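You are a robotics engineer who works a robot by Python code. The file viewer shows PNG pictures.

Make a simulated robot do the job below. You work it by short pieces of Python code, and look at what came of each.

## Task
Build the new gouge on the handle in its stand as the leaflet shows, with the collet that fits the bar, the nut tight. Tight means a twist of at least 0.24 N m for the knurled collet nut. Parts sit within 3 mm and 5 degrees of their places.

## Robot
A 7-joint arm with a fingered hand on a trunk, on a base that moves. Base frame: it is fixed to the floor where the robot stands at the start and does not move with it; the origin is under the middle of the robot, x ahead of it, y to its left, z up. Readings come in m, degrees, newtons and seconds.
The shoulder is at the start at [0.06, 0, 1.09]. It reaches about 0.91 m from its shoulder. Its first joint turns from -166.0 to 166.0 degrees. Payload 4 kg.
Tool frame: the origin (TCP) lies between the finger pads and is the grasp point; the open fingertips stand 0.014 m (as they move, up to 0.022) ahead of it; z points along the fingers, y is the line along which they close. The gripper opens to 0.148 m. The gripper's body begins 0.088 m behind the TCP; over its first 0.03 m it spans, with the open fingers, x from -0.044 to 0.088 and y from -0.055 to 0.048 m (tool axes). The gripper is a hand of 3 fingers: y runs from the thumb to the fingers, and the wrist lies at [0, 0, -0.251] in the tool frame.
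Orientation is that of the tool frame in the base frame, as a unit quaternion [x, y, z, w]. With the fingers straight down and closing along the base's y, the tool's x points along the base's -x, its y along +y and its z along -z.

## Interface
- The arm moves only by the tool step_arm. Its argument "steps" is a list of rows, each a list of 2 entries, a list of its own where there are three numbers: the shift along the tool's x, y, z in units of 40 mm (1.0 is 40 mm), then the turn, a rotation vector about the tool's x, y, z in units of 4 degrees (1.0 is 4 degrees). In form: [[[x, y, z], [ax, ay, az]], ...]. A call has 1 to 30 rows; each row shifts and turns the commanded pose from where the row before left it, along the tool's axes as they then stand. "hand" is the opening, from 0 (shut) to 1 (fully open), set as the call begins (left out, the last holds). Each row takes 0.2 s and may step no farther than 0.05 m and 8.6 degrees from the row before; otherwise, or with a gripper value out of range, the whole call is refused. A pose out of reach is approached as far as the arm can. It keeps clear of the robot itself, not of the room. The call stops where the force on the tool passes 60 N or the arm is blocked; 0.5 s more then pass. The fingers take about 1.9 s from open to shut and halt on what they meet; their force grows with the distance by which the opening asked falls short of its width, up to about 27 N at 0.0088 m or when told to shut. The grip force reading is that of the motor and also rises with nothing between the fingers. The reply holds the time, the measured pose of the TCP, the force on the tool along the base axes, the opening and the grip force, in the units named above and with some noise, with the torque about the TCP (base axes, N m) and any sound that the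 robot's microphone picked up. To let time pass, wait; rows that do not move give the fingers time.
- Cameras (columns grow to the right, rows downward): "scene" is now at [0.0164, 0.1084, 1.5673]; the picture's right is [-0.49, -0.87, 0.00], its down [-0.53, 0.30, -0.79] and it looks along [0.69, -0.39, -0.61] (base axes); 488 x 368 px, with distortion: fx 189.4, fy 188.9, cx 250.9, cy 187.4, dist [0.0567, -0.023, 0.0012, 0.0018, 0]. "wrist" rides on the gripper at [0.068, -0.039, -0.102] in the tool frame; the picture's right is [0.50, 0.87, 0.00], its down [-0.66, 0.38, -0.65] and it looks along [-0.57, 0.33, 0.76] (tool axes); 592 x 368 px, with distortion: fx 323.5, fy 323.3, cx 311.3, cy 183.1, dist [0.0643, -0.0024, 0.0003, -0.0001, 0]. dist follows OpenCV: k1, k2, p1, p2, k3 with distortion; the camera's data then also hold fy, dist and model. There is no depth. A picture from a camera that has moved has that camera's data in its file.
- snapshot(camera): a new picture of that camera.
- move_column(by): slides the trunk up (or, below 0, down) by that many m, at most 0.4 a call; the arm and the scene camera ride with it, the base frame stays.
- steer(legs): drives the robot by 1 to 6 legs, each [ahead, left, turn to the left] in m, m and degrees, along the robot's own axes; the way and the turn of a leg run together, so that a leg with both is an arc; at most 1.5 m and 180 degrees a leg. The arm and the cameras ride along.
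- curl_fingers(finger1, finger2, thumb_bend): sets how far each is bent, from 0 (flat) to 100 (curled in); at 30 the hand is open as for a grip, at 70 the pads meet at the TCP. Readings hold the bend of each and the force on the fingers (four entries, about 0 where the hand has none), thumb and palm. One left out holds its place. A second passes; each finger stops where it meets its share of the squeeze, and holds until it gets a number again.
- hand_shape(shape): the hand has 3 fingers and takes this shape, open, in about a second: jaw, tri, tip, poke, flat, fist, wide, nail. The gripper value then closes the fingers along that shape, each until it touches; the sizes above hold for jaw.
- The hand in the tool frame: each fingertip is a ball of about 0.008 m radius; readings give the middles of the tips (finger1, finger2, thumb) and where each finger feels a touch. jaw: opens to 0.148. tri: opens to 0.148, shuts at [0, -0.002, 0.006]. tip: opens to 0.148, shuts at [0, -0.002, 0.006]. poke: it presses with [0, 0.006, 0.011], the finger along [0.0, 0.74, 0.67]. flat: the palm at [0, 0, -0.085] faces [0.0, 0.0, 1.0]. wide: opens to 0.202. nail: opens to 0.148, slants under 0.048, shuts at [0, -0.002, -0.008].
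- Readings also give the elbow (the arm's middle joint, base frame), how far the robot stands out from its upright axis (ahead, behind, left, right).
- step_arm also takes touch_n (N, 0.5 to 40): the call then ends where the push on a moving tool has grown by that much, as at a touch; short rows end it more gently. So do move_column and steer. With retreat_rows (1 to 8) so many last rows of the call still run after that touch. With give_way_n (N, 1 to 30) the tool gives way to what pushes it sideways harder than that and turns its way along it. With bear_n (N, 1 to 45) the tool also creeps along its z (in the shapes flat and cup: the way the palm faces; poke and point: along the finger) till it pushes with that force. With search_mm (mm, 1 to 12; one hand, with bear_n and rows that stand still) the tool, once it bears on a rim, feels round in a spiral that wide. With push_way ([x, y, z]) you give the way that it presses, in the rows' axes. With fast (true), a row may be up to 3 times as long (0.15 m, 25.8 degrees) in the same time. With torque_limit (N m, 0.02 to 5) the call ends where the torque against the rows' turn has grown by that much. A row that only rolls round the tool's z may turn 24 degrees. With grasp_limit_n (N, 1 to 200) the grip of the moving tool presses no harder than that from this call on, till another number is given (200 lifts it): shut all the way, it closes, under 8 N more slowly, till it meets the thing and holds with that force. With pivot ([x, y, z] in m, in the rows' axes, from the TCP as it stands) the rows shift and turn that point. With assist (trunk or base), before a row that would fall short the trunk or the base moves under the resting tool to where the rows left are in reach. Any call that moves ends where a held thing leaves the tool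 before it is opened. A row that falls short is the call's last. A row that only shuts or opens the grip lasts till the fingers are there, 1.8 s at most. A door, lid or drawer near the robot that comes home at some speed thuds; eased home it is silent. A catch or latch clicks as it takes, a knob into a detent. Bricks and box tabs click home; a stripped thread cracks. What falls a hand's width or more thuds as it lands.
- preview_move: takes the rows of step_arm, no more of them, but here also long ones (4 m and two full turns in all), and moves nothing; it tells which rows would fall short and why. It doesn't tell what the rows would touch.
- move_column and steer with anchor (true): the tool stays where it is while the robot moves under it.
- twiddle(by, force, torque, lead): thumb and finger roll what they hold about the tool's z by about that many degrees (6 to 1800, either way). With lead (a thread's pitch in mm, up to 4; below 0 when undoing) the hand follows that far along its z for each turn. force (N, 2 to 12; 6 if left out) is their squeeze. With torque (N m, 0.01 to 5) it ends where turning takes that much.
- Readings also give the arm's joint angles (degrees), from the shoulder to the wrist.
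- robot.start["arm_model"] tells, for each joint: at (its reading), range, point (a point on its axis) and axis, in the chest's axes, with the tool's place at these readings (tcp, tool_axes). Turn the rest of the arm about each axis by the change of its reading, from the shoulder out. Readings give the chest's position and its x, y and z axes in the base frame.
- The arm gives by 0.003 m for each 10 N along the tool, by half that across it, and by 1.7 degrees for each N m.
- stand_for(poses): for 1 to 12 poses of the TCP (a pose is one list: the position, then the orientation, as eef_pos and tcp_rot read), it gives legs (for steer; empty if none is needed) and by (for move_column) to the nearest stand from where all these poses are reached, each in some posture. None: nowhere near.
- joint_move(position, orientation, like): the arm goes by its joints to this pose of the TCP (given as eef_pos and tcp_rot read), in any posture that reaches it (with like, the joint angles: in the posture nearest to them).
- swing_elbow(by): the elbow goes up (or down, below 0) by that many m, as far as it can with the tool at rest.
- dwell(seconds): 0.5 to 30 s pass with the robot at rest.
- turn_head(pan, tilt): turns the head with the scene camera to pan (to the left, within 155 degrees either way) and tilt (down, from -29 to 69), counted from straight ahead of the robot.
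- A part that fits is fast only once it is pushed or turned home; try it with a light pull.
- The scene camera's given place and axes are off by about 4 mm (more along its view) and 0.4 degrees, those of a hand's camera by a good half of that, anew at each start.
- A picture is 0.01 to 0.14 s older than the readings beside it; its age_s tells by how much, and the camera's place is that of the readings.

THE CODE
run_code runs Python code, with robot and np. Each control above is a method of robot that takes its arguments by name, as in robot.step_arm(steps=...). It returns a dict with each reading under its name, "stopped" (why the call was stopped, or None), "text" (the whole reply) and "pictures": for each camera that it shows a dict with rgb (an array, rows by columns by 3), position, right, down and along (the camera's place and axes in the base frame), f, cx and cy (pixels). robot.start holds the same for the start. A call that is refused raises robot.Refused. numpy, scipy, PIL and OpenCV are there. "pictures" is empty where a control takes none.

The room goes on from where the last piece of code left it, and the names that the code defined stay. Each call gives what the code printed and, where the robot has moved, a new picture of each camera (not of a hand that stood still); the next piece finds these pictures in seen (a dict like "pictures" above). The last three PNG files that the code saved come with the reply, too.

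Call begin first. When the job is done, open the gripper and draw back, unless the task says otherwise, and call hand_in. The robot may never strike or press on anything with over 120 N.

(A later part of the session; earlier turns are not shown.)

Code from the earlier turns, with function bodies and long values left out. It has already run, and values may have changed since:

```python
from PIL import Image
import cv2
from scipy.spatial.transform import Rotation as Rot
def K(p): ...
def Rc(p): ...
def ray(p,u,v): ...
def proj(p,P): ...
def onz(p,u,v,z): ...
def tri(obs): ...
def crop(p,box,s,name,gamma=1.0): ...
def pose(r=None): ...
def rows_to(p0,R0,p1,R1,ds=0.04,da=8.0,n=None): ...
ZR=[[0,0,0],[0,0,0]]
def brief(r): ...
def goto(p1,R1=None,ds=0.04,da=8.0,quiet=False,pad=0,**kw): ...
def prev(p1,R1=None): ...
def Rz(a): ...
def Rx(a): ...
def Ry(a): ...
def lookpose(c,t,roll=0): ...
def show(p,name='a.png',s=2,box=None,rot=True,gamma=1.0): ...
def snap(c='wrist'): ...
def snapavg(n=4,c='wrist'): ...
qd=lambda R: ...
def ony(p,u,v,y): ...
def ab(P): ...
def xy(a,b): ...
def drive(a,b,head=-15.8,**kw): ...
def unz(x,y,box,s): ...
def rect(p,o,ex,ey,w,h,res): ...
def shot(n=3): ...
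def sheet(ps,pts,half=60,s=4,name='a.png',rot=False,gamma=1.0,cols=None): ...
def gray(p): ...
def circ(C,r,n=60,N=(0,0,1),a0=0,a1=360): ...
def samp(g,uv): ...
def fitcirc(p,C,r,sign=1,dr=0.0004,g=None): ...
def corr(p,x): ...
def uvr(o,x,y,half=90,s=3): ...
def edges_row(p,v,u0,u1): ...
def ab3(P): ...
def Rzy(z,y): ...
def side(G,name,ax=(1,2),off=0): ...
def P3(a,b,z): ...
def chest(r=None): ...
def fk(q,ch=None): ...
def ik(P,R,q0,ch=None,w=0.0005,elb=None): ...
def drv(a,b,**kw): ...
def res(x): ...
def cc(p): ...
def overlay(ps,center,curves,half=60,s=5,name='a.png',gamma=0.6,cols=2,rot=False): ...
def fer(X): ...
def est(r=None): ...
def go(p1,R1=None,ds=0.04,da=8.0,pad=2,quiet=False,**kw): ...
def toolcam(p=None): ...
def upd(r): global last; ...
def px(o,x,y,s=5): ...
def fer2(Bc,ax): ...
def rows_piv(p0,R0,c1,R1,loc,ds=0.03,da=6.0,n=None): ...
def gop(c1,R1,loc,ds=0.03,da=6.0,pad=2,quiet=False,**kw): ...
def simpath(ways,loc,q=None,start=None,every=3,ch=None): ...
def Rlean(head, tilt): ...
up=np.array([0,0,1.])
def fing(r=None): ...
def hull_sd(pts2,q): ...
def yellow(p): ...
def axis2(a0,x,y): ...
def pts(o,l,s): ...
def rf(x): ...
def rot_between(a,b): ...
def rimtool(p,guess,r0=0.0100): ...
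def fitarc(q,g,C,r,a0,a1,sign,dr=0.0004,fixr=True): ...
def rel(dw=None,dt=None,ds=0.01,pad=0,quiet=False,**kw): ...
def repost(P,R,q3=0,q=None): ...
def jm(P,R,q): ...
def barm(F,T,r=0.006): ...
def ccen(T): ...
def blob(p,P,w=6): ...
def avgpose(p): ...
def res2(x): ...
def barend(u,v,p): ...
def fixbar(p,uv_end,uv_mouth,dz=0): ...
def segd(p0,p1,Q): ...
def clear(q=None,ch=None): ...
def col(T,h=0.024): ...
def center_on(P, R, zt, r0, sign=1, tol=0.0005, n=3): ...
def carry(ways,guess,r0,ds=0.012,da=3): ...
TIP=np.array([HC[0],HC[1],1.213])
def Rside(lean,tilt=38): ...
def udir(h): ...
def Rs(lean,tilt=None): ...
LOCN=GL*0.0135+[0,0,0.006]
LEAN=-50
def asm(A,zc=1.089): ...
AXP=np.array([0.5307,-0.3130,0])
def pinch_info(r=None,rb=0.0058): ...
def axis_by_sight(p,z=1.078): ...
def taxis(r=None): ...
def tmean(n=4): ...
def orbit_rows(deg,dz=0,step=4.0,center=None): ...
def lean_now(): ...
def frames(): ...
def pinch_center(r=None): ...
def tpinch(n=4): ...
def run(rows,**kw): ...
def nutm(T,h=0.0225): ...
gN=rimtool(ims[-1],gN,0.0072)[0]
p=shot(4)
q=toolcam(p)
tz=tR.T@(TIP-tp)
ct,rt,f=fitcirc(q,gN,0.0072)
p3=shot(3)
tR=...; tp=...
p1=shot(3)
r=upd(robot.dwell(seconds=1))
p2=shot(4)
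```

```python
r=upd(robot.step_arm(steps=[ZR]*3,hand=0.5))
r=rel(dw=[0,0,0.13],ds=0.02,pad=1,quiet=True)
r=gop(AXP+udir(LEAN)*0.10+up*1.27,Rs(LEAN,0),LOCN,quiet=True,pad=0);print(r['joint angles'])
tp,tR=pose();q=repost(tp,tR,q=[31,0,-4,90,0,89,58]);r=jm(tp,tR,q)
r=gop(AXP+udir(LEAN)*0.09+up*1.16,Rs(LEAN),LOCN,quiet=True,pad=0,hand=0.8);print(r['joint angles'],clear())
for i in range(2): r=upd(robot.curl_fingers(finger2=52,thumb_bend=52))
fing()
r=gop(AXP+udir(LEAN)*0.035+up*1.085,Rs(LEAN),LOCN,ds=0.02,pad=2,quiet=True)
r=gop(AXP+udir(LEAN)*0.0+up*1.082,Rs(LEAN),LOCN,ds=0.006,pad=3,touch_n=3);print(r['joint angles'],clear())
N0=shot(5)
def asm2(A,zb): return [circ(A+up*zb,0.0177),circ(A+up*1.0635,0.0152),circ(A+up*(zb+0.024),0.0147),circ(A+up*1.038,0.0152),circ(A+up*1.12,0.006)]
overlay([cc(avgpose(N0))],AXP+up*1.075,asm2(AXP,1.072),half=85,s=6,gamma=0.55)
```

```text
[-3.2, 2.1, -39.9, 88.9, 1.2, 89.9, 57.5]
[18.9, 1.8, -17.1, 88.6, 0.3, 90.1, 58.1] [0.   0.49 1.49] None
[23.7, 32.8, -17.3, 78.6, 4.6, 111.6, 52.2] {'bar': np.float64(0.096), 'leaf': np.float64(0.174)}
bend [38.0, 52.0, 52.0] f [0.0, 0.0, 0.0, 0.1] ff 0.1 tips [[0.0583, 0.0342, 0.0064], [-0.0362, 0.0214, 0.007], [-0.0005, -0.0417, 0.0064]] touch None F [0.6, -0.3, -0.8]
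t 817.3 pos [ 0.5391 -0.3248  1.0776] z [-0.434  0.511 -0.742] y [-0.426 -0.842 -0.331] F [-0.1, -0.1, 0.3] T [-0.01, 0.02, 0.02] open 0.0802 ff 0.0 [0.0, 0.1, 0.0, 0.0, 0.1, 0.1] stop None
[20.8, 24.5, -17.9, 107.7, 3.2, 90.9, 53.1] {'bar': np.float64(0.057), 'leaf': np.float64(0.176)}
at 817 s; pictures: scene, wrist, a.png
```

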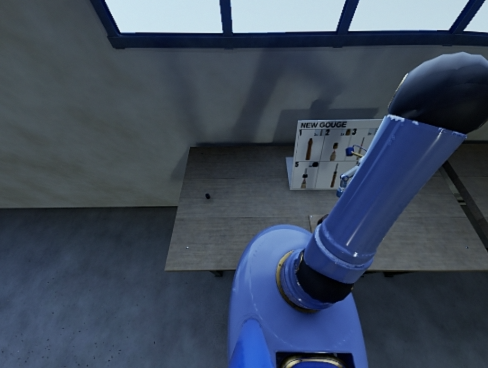

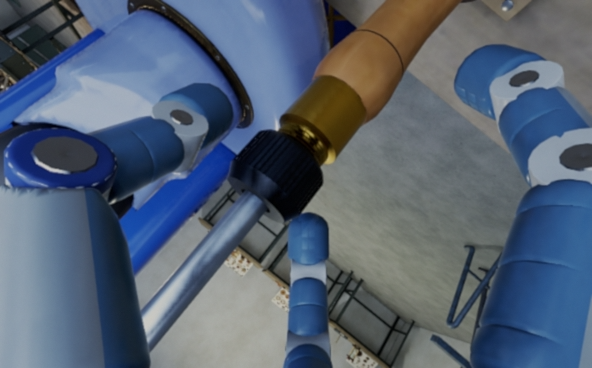

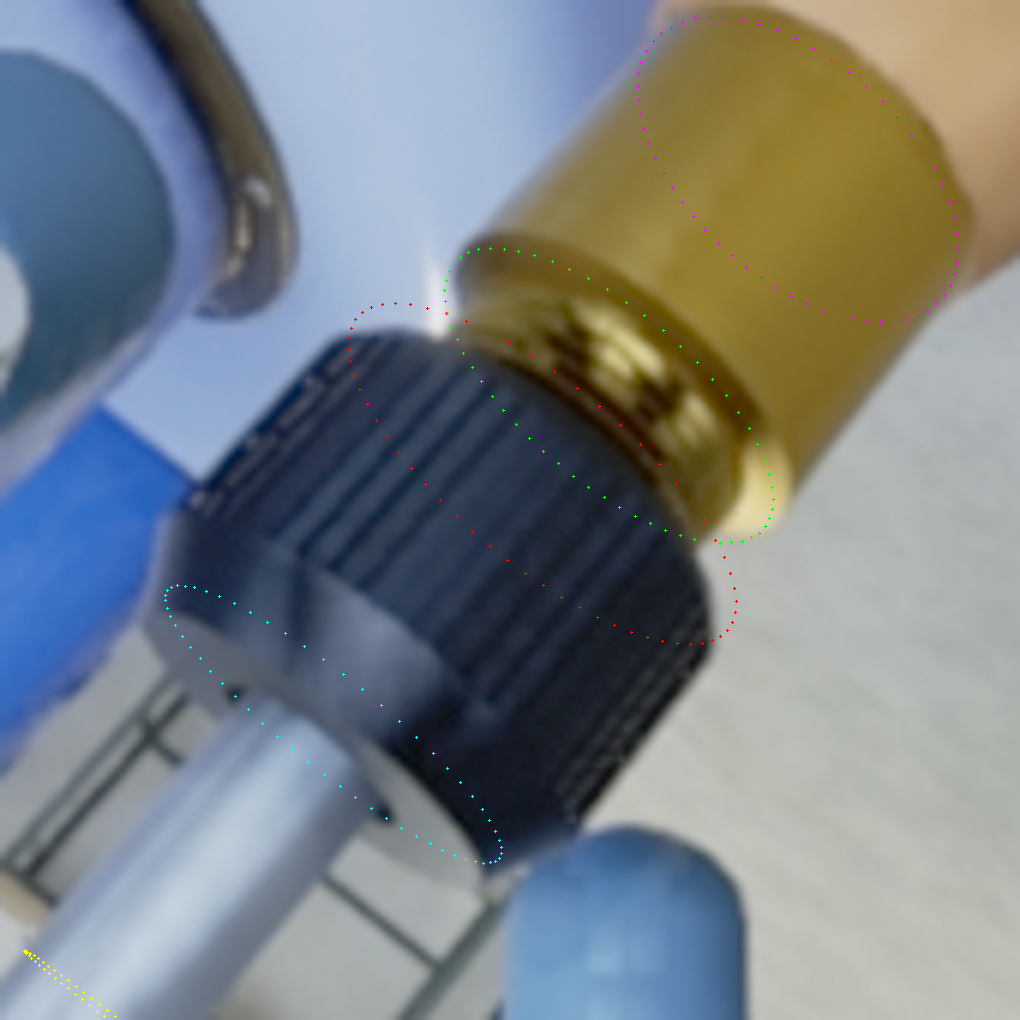

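```python
def upright(p,name=None,z0=1.025,z1=1.135,res=0.00015,w=0.06,gamma=0.5):
    q=cc(avgpose(p));v=AXP+up*1.08-q['position'];v[2]=0;v/=np.linalg.norm(v);e=np.cross(v,up)
    img=rect(q,AXP+up*z0-e*w/2,e,up,w,z1-z0,res);img=(255*(img/255.)**gamma).astype(np.uint8).copy()
    for z in np.arange(1.03,z1,0.01):
        y=int(round((z1-z)/res));cv2.line(img,(0,y),(25,y),(255,0,0),1);cv2.putText(img,'%d'%round(z*1000),(0,y-2),0,0.4,(255,0,0))
    return img
def ups(ps,name='a.png',**kw): Image.fromarray(np.hstack([upright(p,**kw) for p in ps])).save(name)
ZP=1.083
r=gop(AXP+up*ZP,Rs(LEAN),LOCN,ds=0.003,pad=3,quiet=True)
for b in(58.5,59.7,60.7):
    r=upd(robot.curl_fingers(finger2=b+0.2,thumb_bend=b-0.2));pinch_info()
ims=[shot(3)]
r=rel(dw=[0,0,-0.001],ds=0.001,pad=2,quiet=True);pinch_info()
for i in range(3):
    r=run(orbit_rows(-30,step=3.0)+[ZR]*2,torque_limit=0.2);pinch_info();print(tpinch(2),lean_now());ims.append(shot(3))
    if r['stopped']:break
ups(ims)
```

```text
f 0.0 0.0 bend [38.0, 57.0, 58.0] F [-0.2, -0.08, 0.07] T [0.0, 0.0, -0.01]
f 0.2 0.5 bend [38.0, 59.0, 59.0] F [-0.03, 0.21, 0.32] T [0.0, -0.01, -0.02]
f 2.5 2.4 bend [38.0, 59.0, 59.0] width 35.1 touch-mid [-12.   -7.    5.4]  off_g -0.2 off_z -0.4  z 1.0848 F [0.03, 0.45, 0.84] T [-0.02, 0.06, 0.04]
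f 2.7 2.4 bend [38.0, 59.0, 59.0] width 34.6 touch-mid [-11.8  -7.2   5.8]  off_g -0.0 off_z -0.7  z 1.0819 F [0.06, -0.02, 2.05] T [-0.01, 0.01, -0.01]
f 2.5 2.5 bend [38.0, 60.0, 59.0] width 33.9 touch-mid [-12.   -7.6   5.6]  off_g 0.2 off_z -0.4  z 1.0828 F [-0.15, -0.01, 1.08] T [0.02, -0.02, 0.04]
(array([0.003, 0.008, 0.029]), array([-0.14,  0.36,  0.94])) -79.5822195037683
f 2.6 2.4 bend [38.0, 60.0, 59.0] width 35.8 touch-mid [-11.8  -6.8   5.5]  off_g -0.3 off_z -0.7  z 1.0824 F [0.23, 0.32, -0.19] T [0.04, 0.03, 0.04]
(array([ 0.013, -0.005,  0.016]), array([0.1 , 0.  , 0.12])) -109.84642218156748
f 2.5 2.5 bend [38.0, 60.0, 59.0] width 34.8 touch-mid [-11.5  -7.2   6.1]  off_g 0.6 off_z -0.2  z 1.0830 F [-0.11, 0.42, 0.01] T [0.0, 0.01, 0.05]
(array([0.006, 0.006, 0.012]), array([-0.02,  0.22,  0.05])) -139.76840406788276
at 833 s; pictures: scene, wrist, a.png
```

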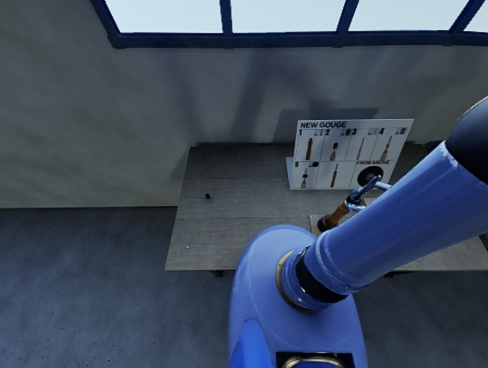

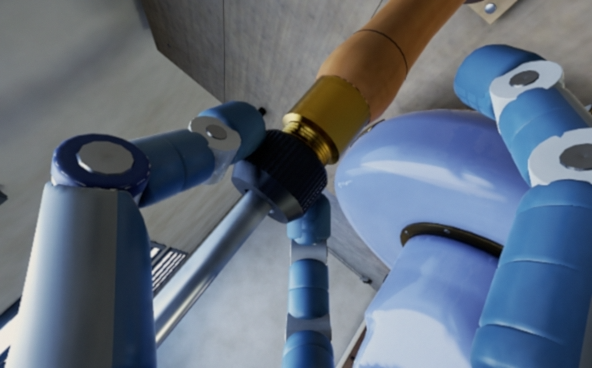

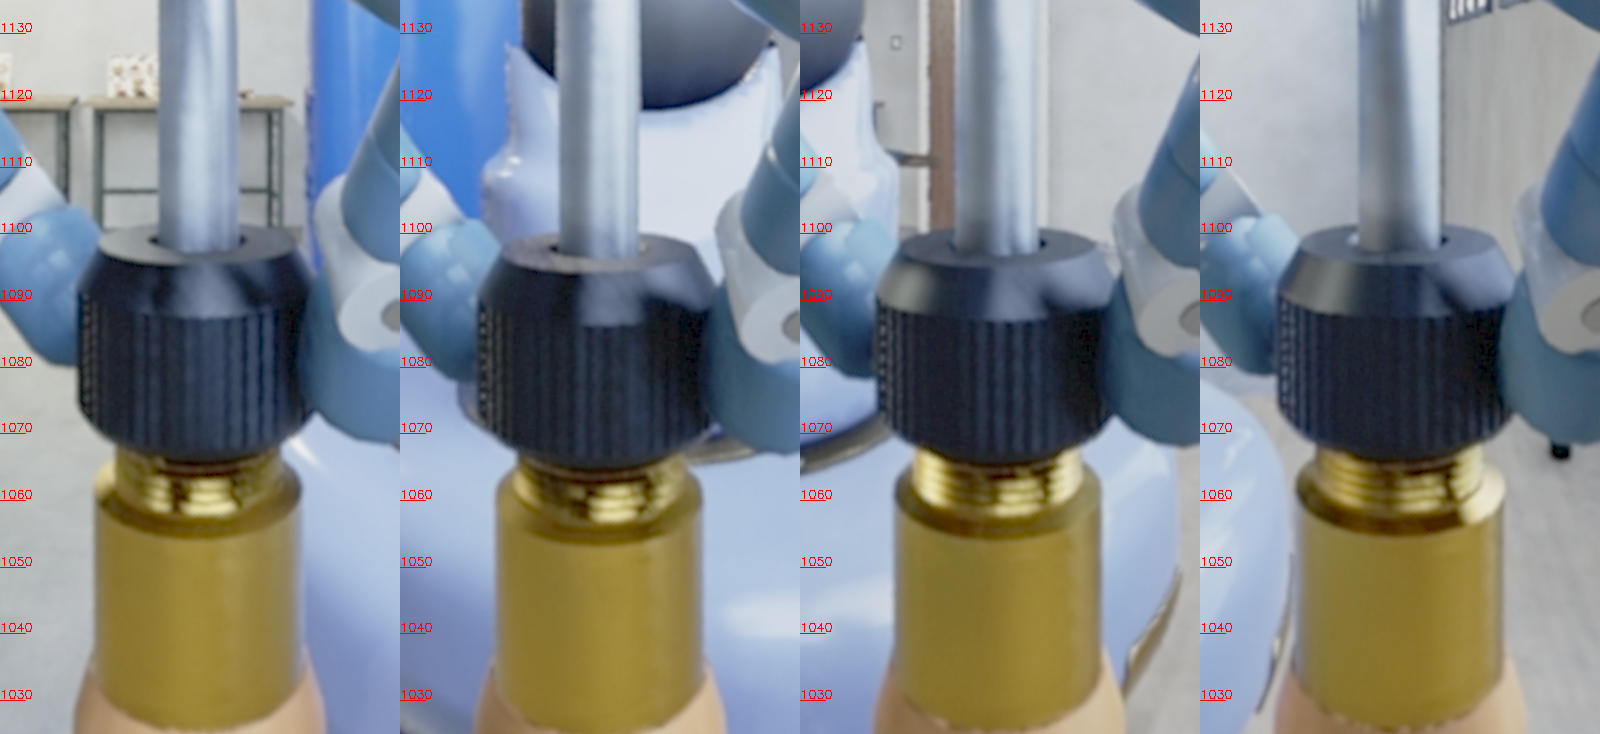

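```python
def gapmm(p):
    q=cc(avgpose(p));v=q['position']-AXP;v[2]=0;az=np.degrees(np.arctan2(v[1],v[0]));a=p['rgb'].astype(float)
    def prof(ch,r,zs):
        return np.mean([samp(ch,proj(q,np.array([AXP+udir(az+d)*r+up*z for z in zs]))) for d in np.arange(-24,25,4)],0)
    s_=a.sum(2)+15
    zs=np.arange(1.056,1.084,0.0001);y=prof((a[...,0]-a[...,2])/s_,0.0172,zs)
    # nut's lower edge: last place (from above) where brass shows
    lo=np.median(y[-40:]);i=len(y)-1
    while i>0 and y[i]<lo+0.5*(0.16-lo):i-=1
    zn=zs[i]
    zs2=np.arange(1.028,1.046,0.0001);y2=prof((a[...,1]-a[...,2])/s_-(a[...,0]-a[...,1])/s_,0.0152,zs2)
    m=(np.median(y2[:30])+np.median(y2[-30:]))/2;zf=zs2[np.argmin(np.abs(np.convolve(y2,np.ones(5)/5,'same')[5:-5]-m))+5]
    return round((zn-zf)*1000,2),round(zf,4),round(az)
print([gapmm(p) for p in [N0]+ims])
def openp(b=54):
    for i in range(4):
        r=upd(robot.curl_fingers(finger2=b,thumb_bend=b))
        if max(r['bend'][1:])<=b+1.5:break
    return r
def swing(to,z,off=0.0,step=7.5,tilt=None):
    # go round the bar with open fingers
    l0=lean_now();n=int(np.ceil(abs(to-l0)/60))
    for l in np.linspace(l0,to,n+1)[1:]:
        r=gop(AXP+up*z+udir(l)*off,Rs(l,tilt),LOCN,da=step,pad=0,quiet=True) if False else None
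        tp,tR=est();c0=tp+tR@LOCN;rows=[];pp,RR=tp,tR;la=np.degrees(np.arctan2(-tR[1,2],-tR[0,2]));m=max(1,int(np.ceil(abs(l-la)/step)))
        e0=c0-(AXP+up*z+udir(la)*off);E0=Rot.from_matrix(tR@Rs(la,tilt).T).as_rotvec()
        for i in range(1,m+1):
            li=la+(l-la)*i/m;w=1-i/m;R=Rot.from_rotvec(E0*w).as_matrix()@Rs(li,tilt);P=AXP+up*z+udir(li)*off+e0*w-R@LOCN
            rows.append([list(map(float,RR.T@(P-pp)/0.04)),list(map(float,np.degrees(Rot.from_matrix(RR.T@R).as_rotvec())/4))]);pp,RR=P,R
        r=run(rows+[ZR])
        if r['stopped']:break
    return r
openp();r=swing(40,ZP,step=6);print(r['joint angles'],clear(),r['ft_force']);fing()
N1=shot(4);print(gapmm(N1));ups([N0,N1])
```

```text
[(np.float64(37.3), np.float64(1.0368), -19), (np.float64(37.5), np.float64(1.0372), -18), (np.float64(37.1), np.float64(1.0361), -48), (np.float64(37.1), np.float64(1.037), -78), (np.float64(37.2), np.float64(1.0373), -108)]
[-0.8, 5.6, -1.0, 134.1, -35.8, 70.9, 25.3] {'bar': np.float64(0.055), 'leaf': np.float64(0.211)} [-0.7, -0.9, 0.1]
bend [38.0, 54.0, 54.0] f [0.1, 0.0, 0.0, 0.0] ff 0.0 tips [[0.0583, 0.0342, 0.0064], [-0.032, 0.0172, 0.0058], [0.0, -0.0365, 0.0053]] touch None F [-0.7, -0.9, 0.1]
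(np.float64(36.9), np.float64(1.0366), 72)
at 841 s; pictures: scene, wrist, a.png
```

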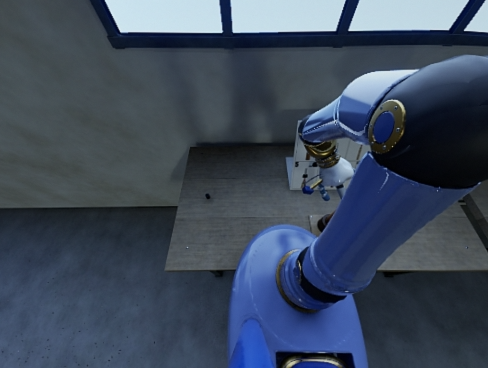

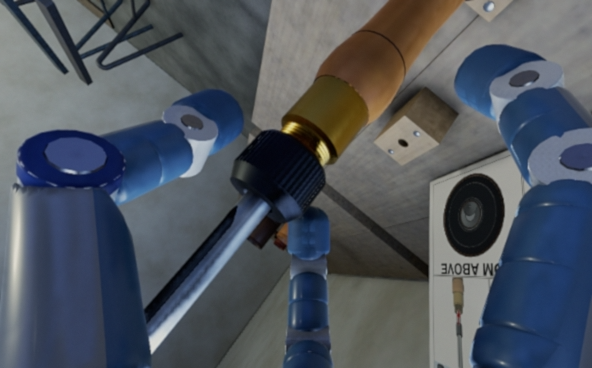

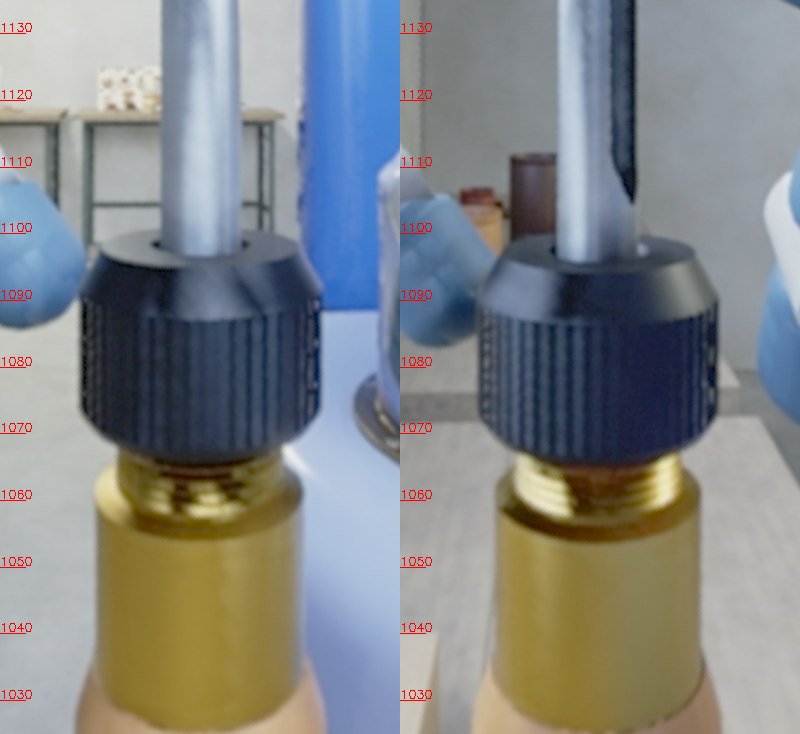

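```python
def arc(to,z1,step=4.0,off=0.0,tilt=None,pad=2,**kw):
    tp,tR=est();c0=tp+tR@LOCN;rows=[];pp,RR=tp,tR;la=np.degrees(np.arctan2(-tR[1,2],-tR[0,2]));m=max(1,int(np.ceil(abs(to-la)/step)))
    # rigid turn about the bar's axis, from wherever the hand stands
    for i in range(1,m+1):
        Q=Rz((to-la)*i/m);R=Q@tR;P=AXP+Q@(tp-AXP)+up*z1*i/m
        rows.append([list(map(float,RR.T@(P-pp)/0.04)),list(map(float,np.degrees(Rot.from_matrix(RR.T@R).as_rotvec())/4))]);pp,RR=P,R
    return run(rows+[ZR]*pad,**kw)
def closep(b=60.9):
    r=upd(robot.curl_fingers(finger2=59,thumb_bend=58.6));r=upd(robot.curl_fingers(finger2=b+0.2,thumb_bend=b-0.2));return r
def stroke(z,b=60.9,a0=40,a1=-140,lim=0.15,pic=True):
    r=gop(AXP+up*z,Rs(a0),LOCN,ds=0.003,pad=3,quiet=True)
    closep(b);pinch_info()
    for to in np.linspace(a0,a1,4)[1:]:
        r=arc(to,-0.0003,torque_limit=lim);pinch_info()
        if r['stopped'] or r['finger_force']<1:break
    t=tpinch(2);print('   end',round(lean_now()),t)
    openp();r=swing(a0,z,step=6);p=shot(3);print('   gap',gapmm(p));return p,t
r=upd(robot.step_arm(steps=[ZR]*2,grasp_limit_n=200))
PS=[N1]
for k in range(2):
    p,t=stroke(ZP-0.0007*k);PS.append(p)
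ups(PS)
```

```text
f 8.6 8.0 bend [38.0, 60.0, 60.0] width 35.0 touch-mid [-10.1  -6.6   6.2]  off_g 0.0 off_z -0.2  z 1.0830 F [0.1, -0.07, 1.67] T [-0.04, 0.0, 0.04]
f 7.9 7.8 bend [38.0, 61.0, 60.0] width 35.4 touch-mid [-9.8 -6.4  5.8]  off_g -0.1 off_z -0.6  z 1.0828 F [-0.09, 0.36, 3.38] T [-0.01, 0.07, 0.02]
f 7.8 7.6 bend [38.0, 61.0, 60.0] width 34.6 touch-mid [-9.3 -6.4  6.2]  off_g 0.0 off_z -0.7  z 1.0818 F [-0.37, -0.09, 1.28] T [-0.01, 0.04, 0.05]
f 7.6 7.6 bend [38.0, 61.0, 60.0] width 35.1 touch-mid [-9.7 -5.8  6.2]  off_g 0.3 off_z -0.2  z 1.0815 F [0.11, 0.58, 0.87] T [0.02, 0.02, 0.05]
   end -140 (array([ 0.028, -0.011,  0.039]), array([0.11, 0.17, 0.99]))
   gap (np.float64(36.5), np.float64(1.038), 72)
f 8.2 7.7 bend [38.0, 60.0, 60.0] width 35.6 touch-mid [-9.9 -6.3  5.4]  off_g -0.6 off_z -0.2  z 1.0821 F [0.06, -0.47, 2.22] T [-0.06, 0.0, 0.01]
f 7.2 7.5 bend [38.0, 61.0, 60.0] width 35.3 touch-mid [-9.2 -5.8  5.5]  off_g -1.2 off_z -0.3  z 1.0806 F [0.04, 0.29, 3.69] T [0.01, 0.09, 0.03]
f 7.1 7.5 bend [38.0, 62.0, 60.0] width 34.0 touch-mid [-8.2 -6.8  4.8]  off_g -1.9 off_z 0.0  z 1.0803 F [-0.37, 0.39, 4.18] T [0.03, 0.01, 0.04]
f 6.9 7.2 bend [38.0, 62.0, 60.0] width 35.0 touch-mid [-8.2 -6.5  5.2]  off_g -1.6 off_z -0.4  z 1.0790 F [0.06, 0.04, 3.68] T [0.06, -0.01, 0.09]
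   end -140 (array([0.012, 0.014, 0.017]), array([ 0.18, -0.09,  3.53]))
   gap (np.float64(35.9), np.float64(1.0366), 72)
at 889 s; pictures: scene, wrist, a.png
```

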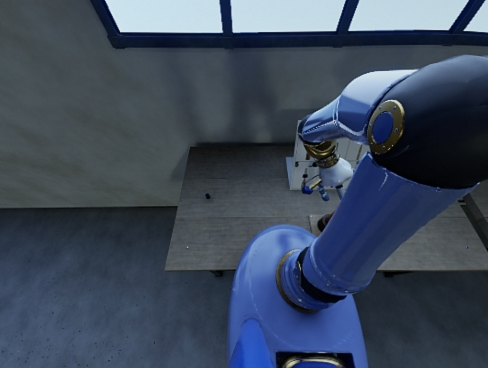

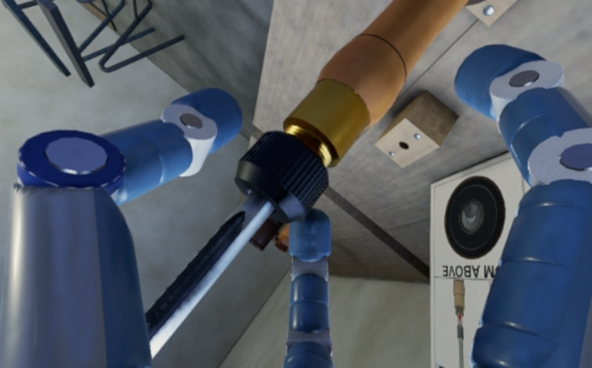

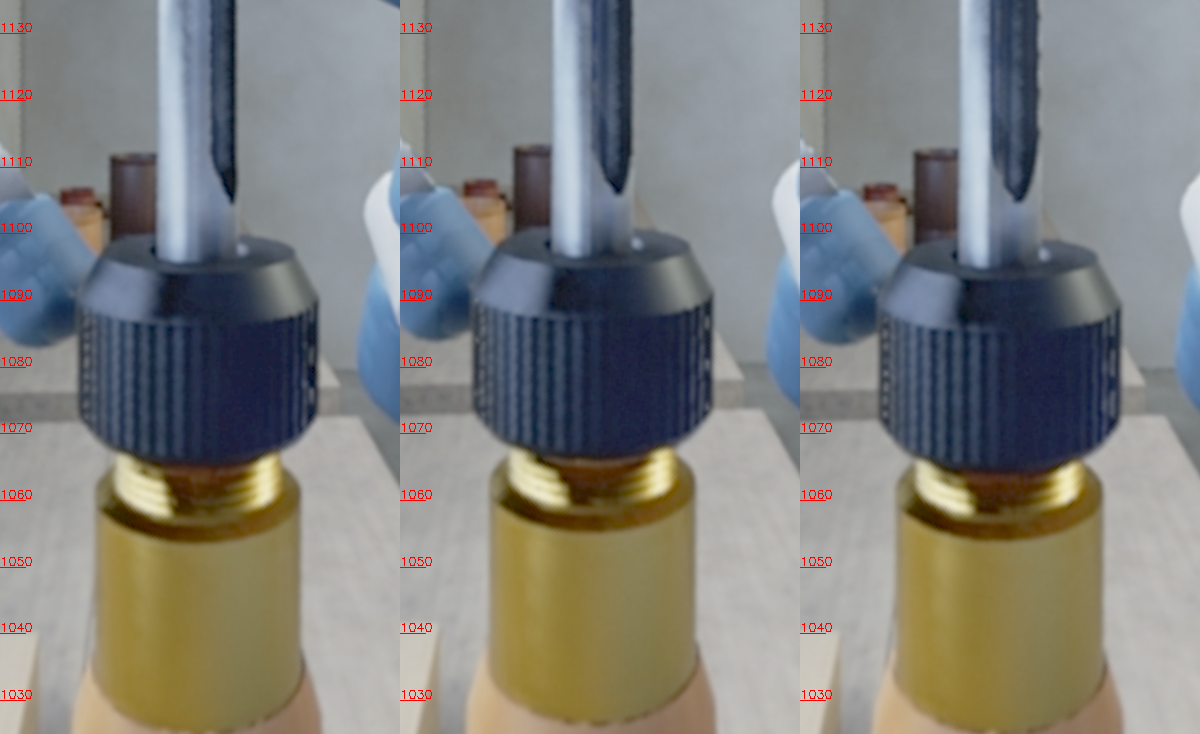

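```python
def stroke(z,b=60.5,a0=40,a1=-140,lim=0.15,dz=-0.0002):
    r=gop(AXP+up*z,Rs(a0),LOCN,ds=0.003,pad=3,quiet=True)
    closep(b);Ts=[]
    for to in np.linspace(a0,a1,4)[1:]:
        r=arc(to,dz,torque_limit=lim);tp,tR=pose();F=np.array(r.get('mean force') or r['ft_force'])
        try: Ts.append(round((np.array(r['wrist_torque'])+np.cross(tp-pinch_center(r),F))[2],3))
        except Exception: Ts.append(None)
        if r['stopped'] or r['finger_force']<1:break
    pinch_info();st=r['stopped'];le=round(lean_now())
    openp();r=swing(a0,z,step=6);p=shot(3);g=gapmm(p);print('   end',le,'T',Ts,'gap',g[0]);return p,g[0],st
G=35.9
for k in range(4):
    p,G2,st=stroke(1.037+G/1000+0.0095);PS.append(p)
    if st or G2>G-0.15: print('check');G=G2;break
    G=G2
ups(PS[-4:])
```

```text
f 5.3 5.4 bend [38.0, 61.0, 59.0] width 35.0 touch-mid [-11.   -6.8   5.9]  off_g 0.9 off_z -0.2  z 1.0834 F [-0.36, -0.17, -0.54] T [-0.01, 0.01, 0.0]
   end -140 T [np.float64(0.031), np.float64(-0.001), np.float64(-0.001)] gap 35.3
f 4.7 5.0 bend [38.0, 60.0, 59.0] width 35.1 touch-mid [-11.8  -6.4   6.2]  off_g 1.3 off_z 0.3  z 1.0817 F [0.24, -0.19, 0.25] T [0.01, 0.01, 0.03]
   end -140 T [np.float64(0.019), np.float64(0.016), np.float64(0.034)] gap 34.6
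f 4.6 4.9 bend [38.0, 61.0, 59.0] width 35.8 touch-mid [-10.   -6.8   5.8]  off_g 0.6 off_z -1.2  z 1.0803 F [0.07, 0.61, 1.35] T [-0.03, 0.0, 0.03]
   end -140 T [np.float64(0.031), np.float64(0.021), np.float64(0.024)] gap 34.3
f 5.5 5.7 bend [38.0, 60.0, 60.0] width 37.1 touch-mid [-11.6  -7.2   6.9]  off_g 0.8 off_z -0.4  z 1.0798 F [0.49, -0.19, 0.6] T [-0.02, 0.02, 0.05]
   end -140 T [np.float64(0.031), np.float64(0.022), np.float64(0.057)] gap 33.5
at 981 s; pictures: scene, wrist, a.png
```

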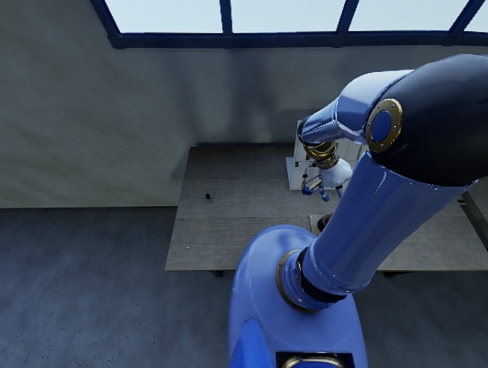

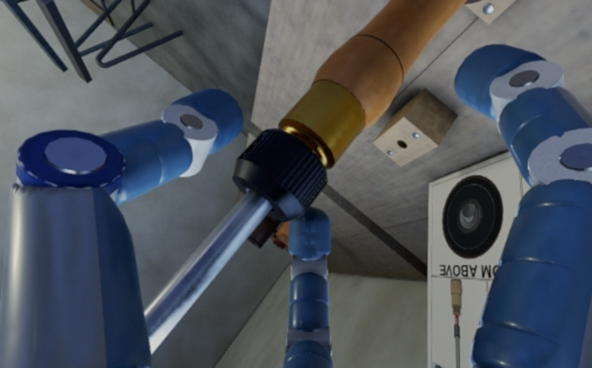

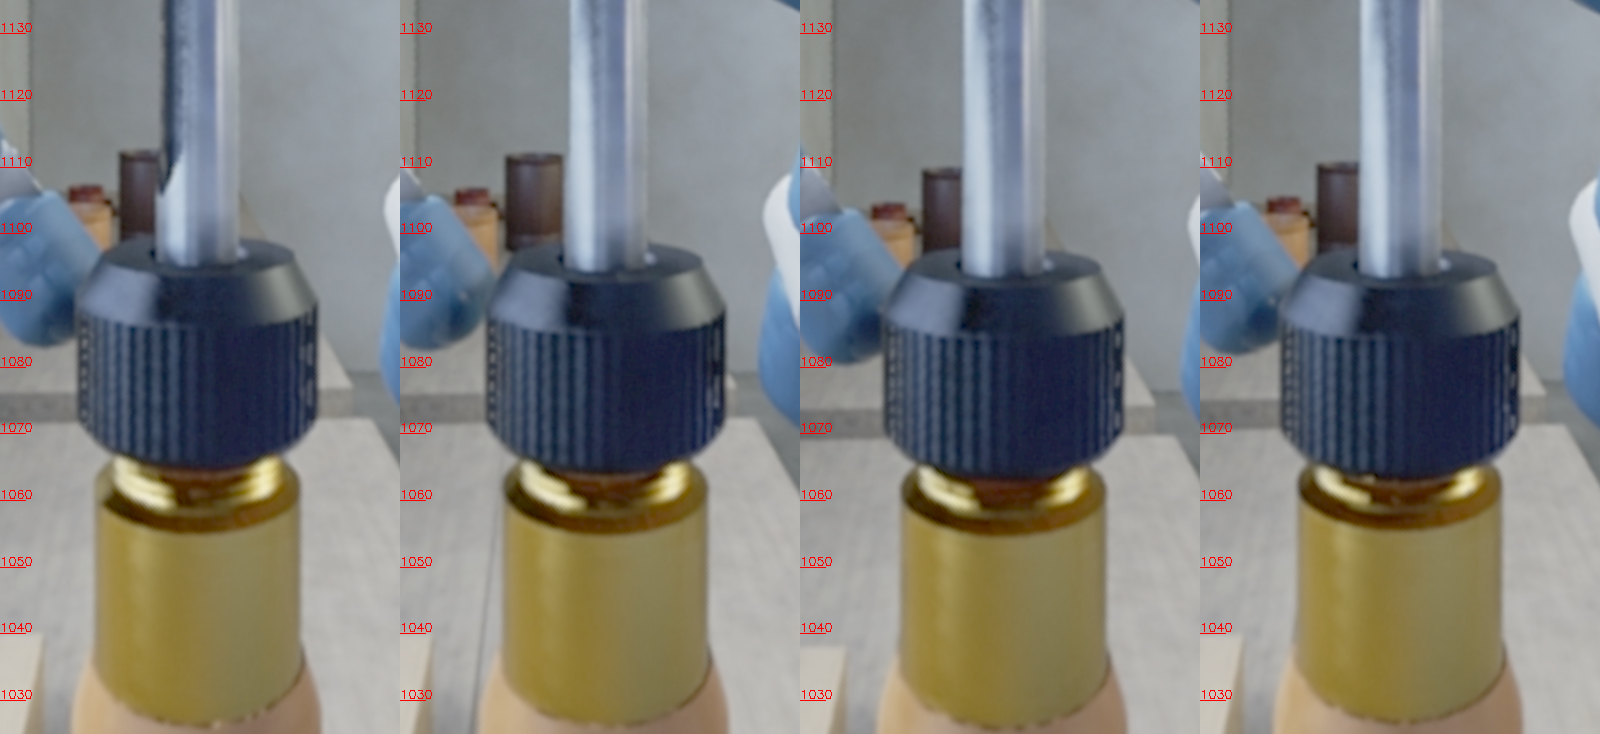

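```python
for k in range(4):
    p,G2,st=stroke(1.037+G/1000+0.0095,b=60.8,dz=-0.0005);PS.append(p)
    if st or G2>G-0.1: print('check');G=G2;break
    G=G2
ups(PS[-4:])
```

```text
f 5.5 6.2 bend [38.0, 58.0, 60.0] width 35.3 touch-mid [-13.7  -5.6   6. ]  off_g 0.0 off_z -0.1  z 1.0810 F [0.06, -0.33, 1.14] T [-0.07, -0.05, 0.01]
   end -140 T [np.float64(0.047), np.float64(-0.005), np.float64(0.014)] gap 32.6
f 7.7 7.4 bend [38.0, 62.0, 59.0] width 34.9 touch-mid [-8.5 -6.3  5.2]  off_g 0.3 off_z -0.0  z 1.0775 F [0.21, 0.89, 2.97] T [0.03, 0.01, 0.03]
   end -140 T [np.float64(0.03), np.float64(0.032), np.float64(0.023)] gap 32.7
check
at 1026 s; pictures: scene, wrist, a.png
```

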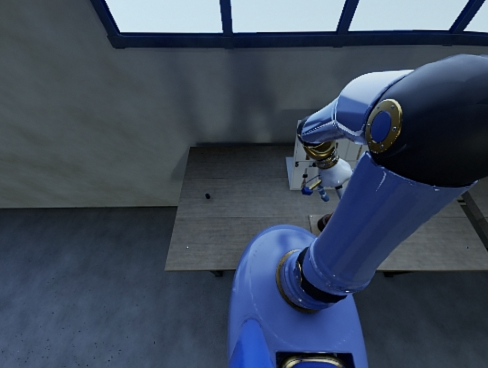

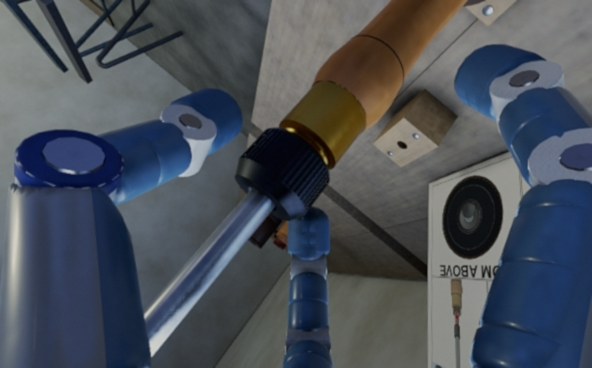

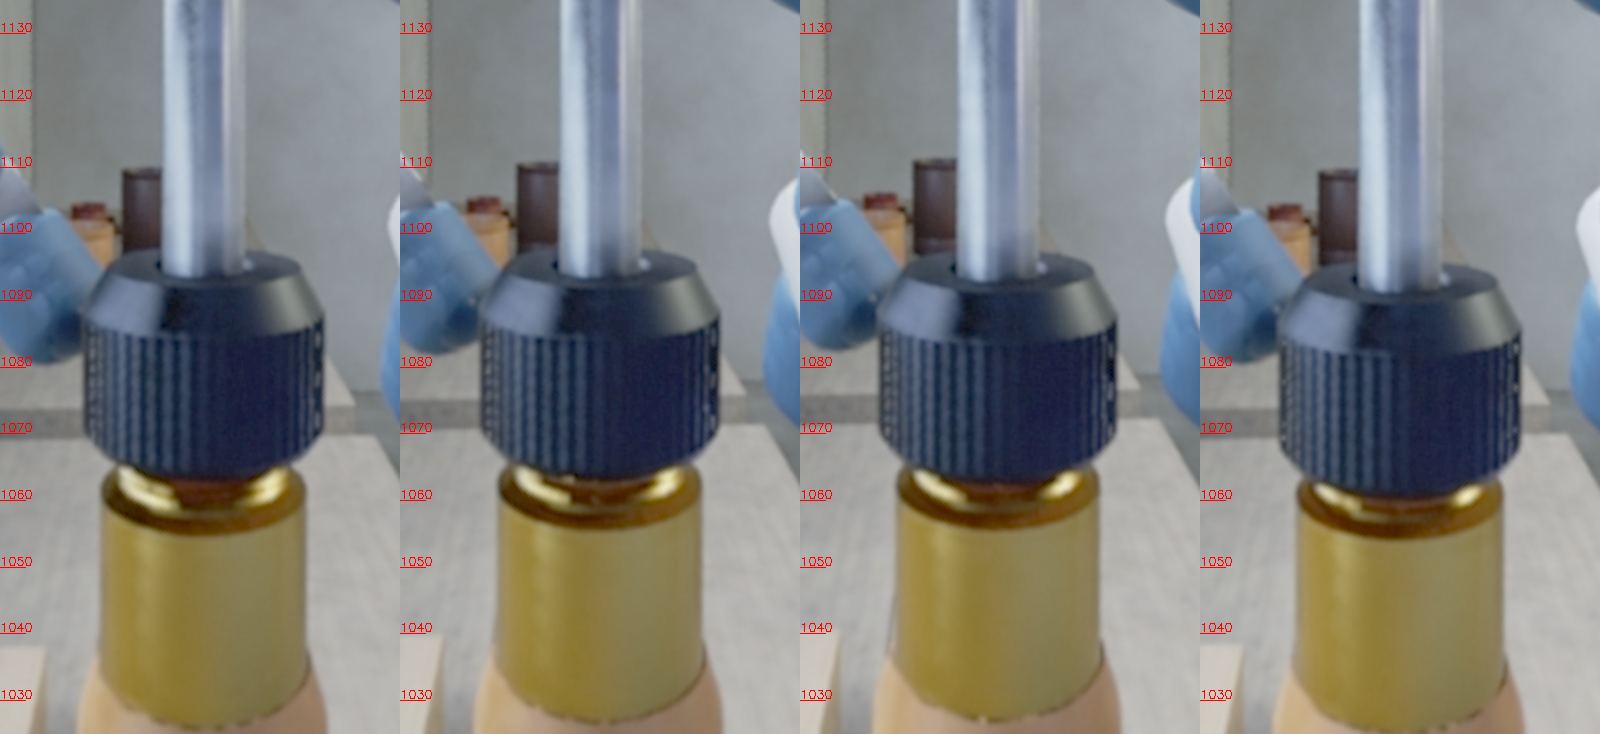

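```python
def vshift(A,B,rows,cols,rng=60):
    a=A[rows[0]:rows[1],cols[0]:cols[1]].astype(np.float32);y0=max(rows[0]-rng,0);b=B[y0:rows[1]+rng,cols[0]-20:cols[1]+20].astype(np.float32)
    m=cv2.matchTemplate(b,a,cv2.TM_CCOEFF_NORMED);_,v,_,(x,y)=cv2.minMaxLoc(m)
    d=0.5*(m[y-1,x]-m[y+1,x])/(m[y-1,x]-2*m[y,x]+m[y+1,x]) if 0<y<m.shape[0]-1 else 0
    return (y0+y+d-rows[0])*0.15
REF=upright(PS[-2],z0=1.015)
def adv(p):
    B=upright(p,z0=1.015);n=vshift(REF,B,(235,345),(70,330));f=vshift(REF,B,(660,750),(70,330),rng=25);return round(n-f,2)
print([adv(p) for p in PS])
```

```text
[np.float32(-4.81), np.float32(-4.21), np.float32(-4.01), np.float32(-3.17), np.float32(-2.33), np.float32(-1.77), np.float32(-0.91), np.float32(-0.0), np.float32(-0.43)]
at 1026 s; pictures: none, as the robot has not moved
```

```python
ZP=1.0795
ims=[]
for l in(-20,-80,-140):
    r=swing(l,ZP,step=6);ims.append(shot(3));print(gapmm(ims[-1]))
ups(ims)
```

```text
(np.float64(32.3), np.float64(1.0381), 11)
(np.float64(31.9), np.float64(1.0382), -47)
(np.float64(32.0), np.float64(1.0387), -108)
at 1035 s; pictures: scene, wrist, a.png
```

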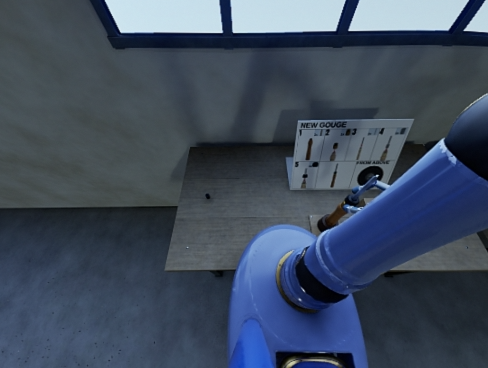

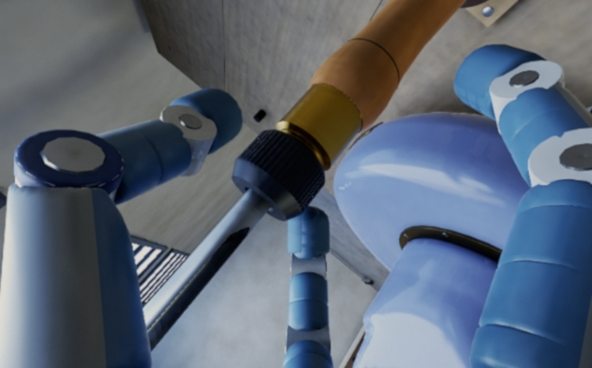

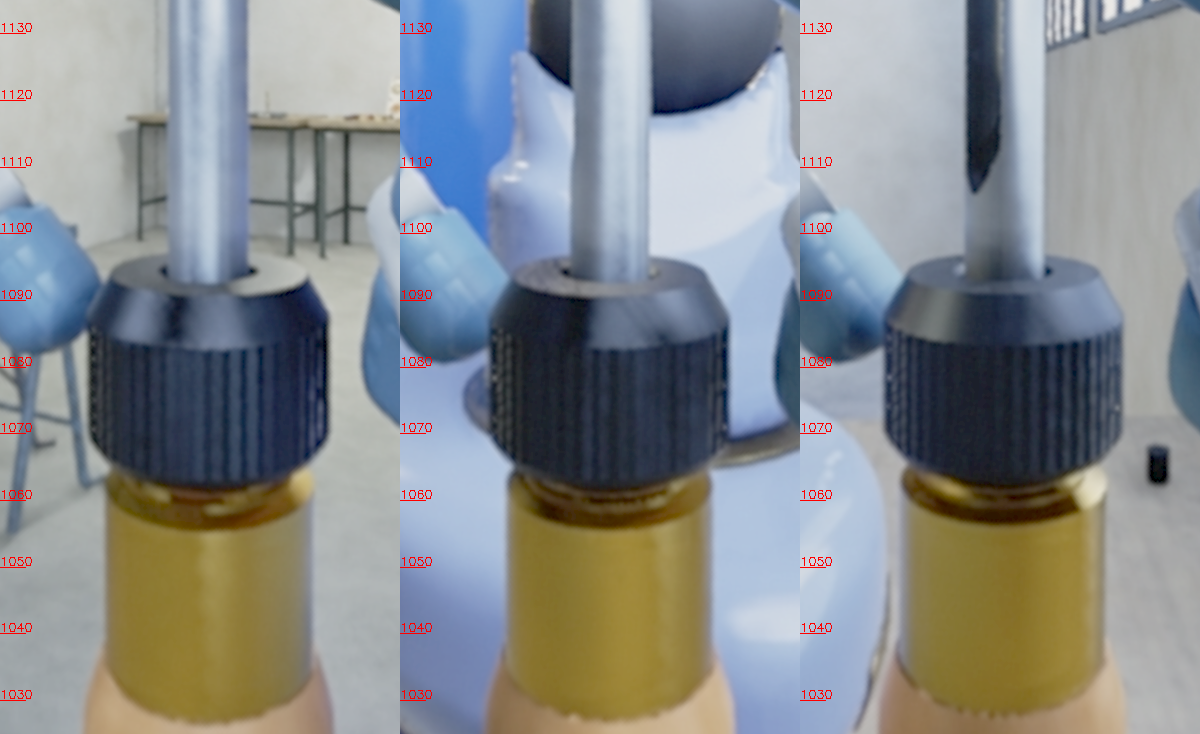

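```python
p=shot(4);Image.fromarray(p['rgb']).resize((1184,736),Image.LANCZOS).save('a.png')
s=robot.snapshot(camera='scene')['pictures']['scene'];Image.fromarray(s['rgb']).resize((1464,1104),Image.LANCZOS).save('b.png')
ups([p],'c.png')
```

```text
at 1035 s; pictures: a.png, b.png, c.png
```

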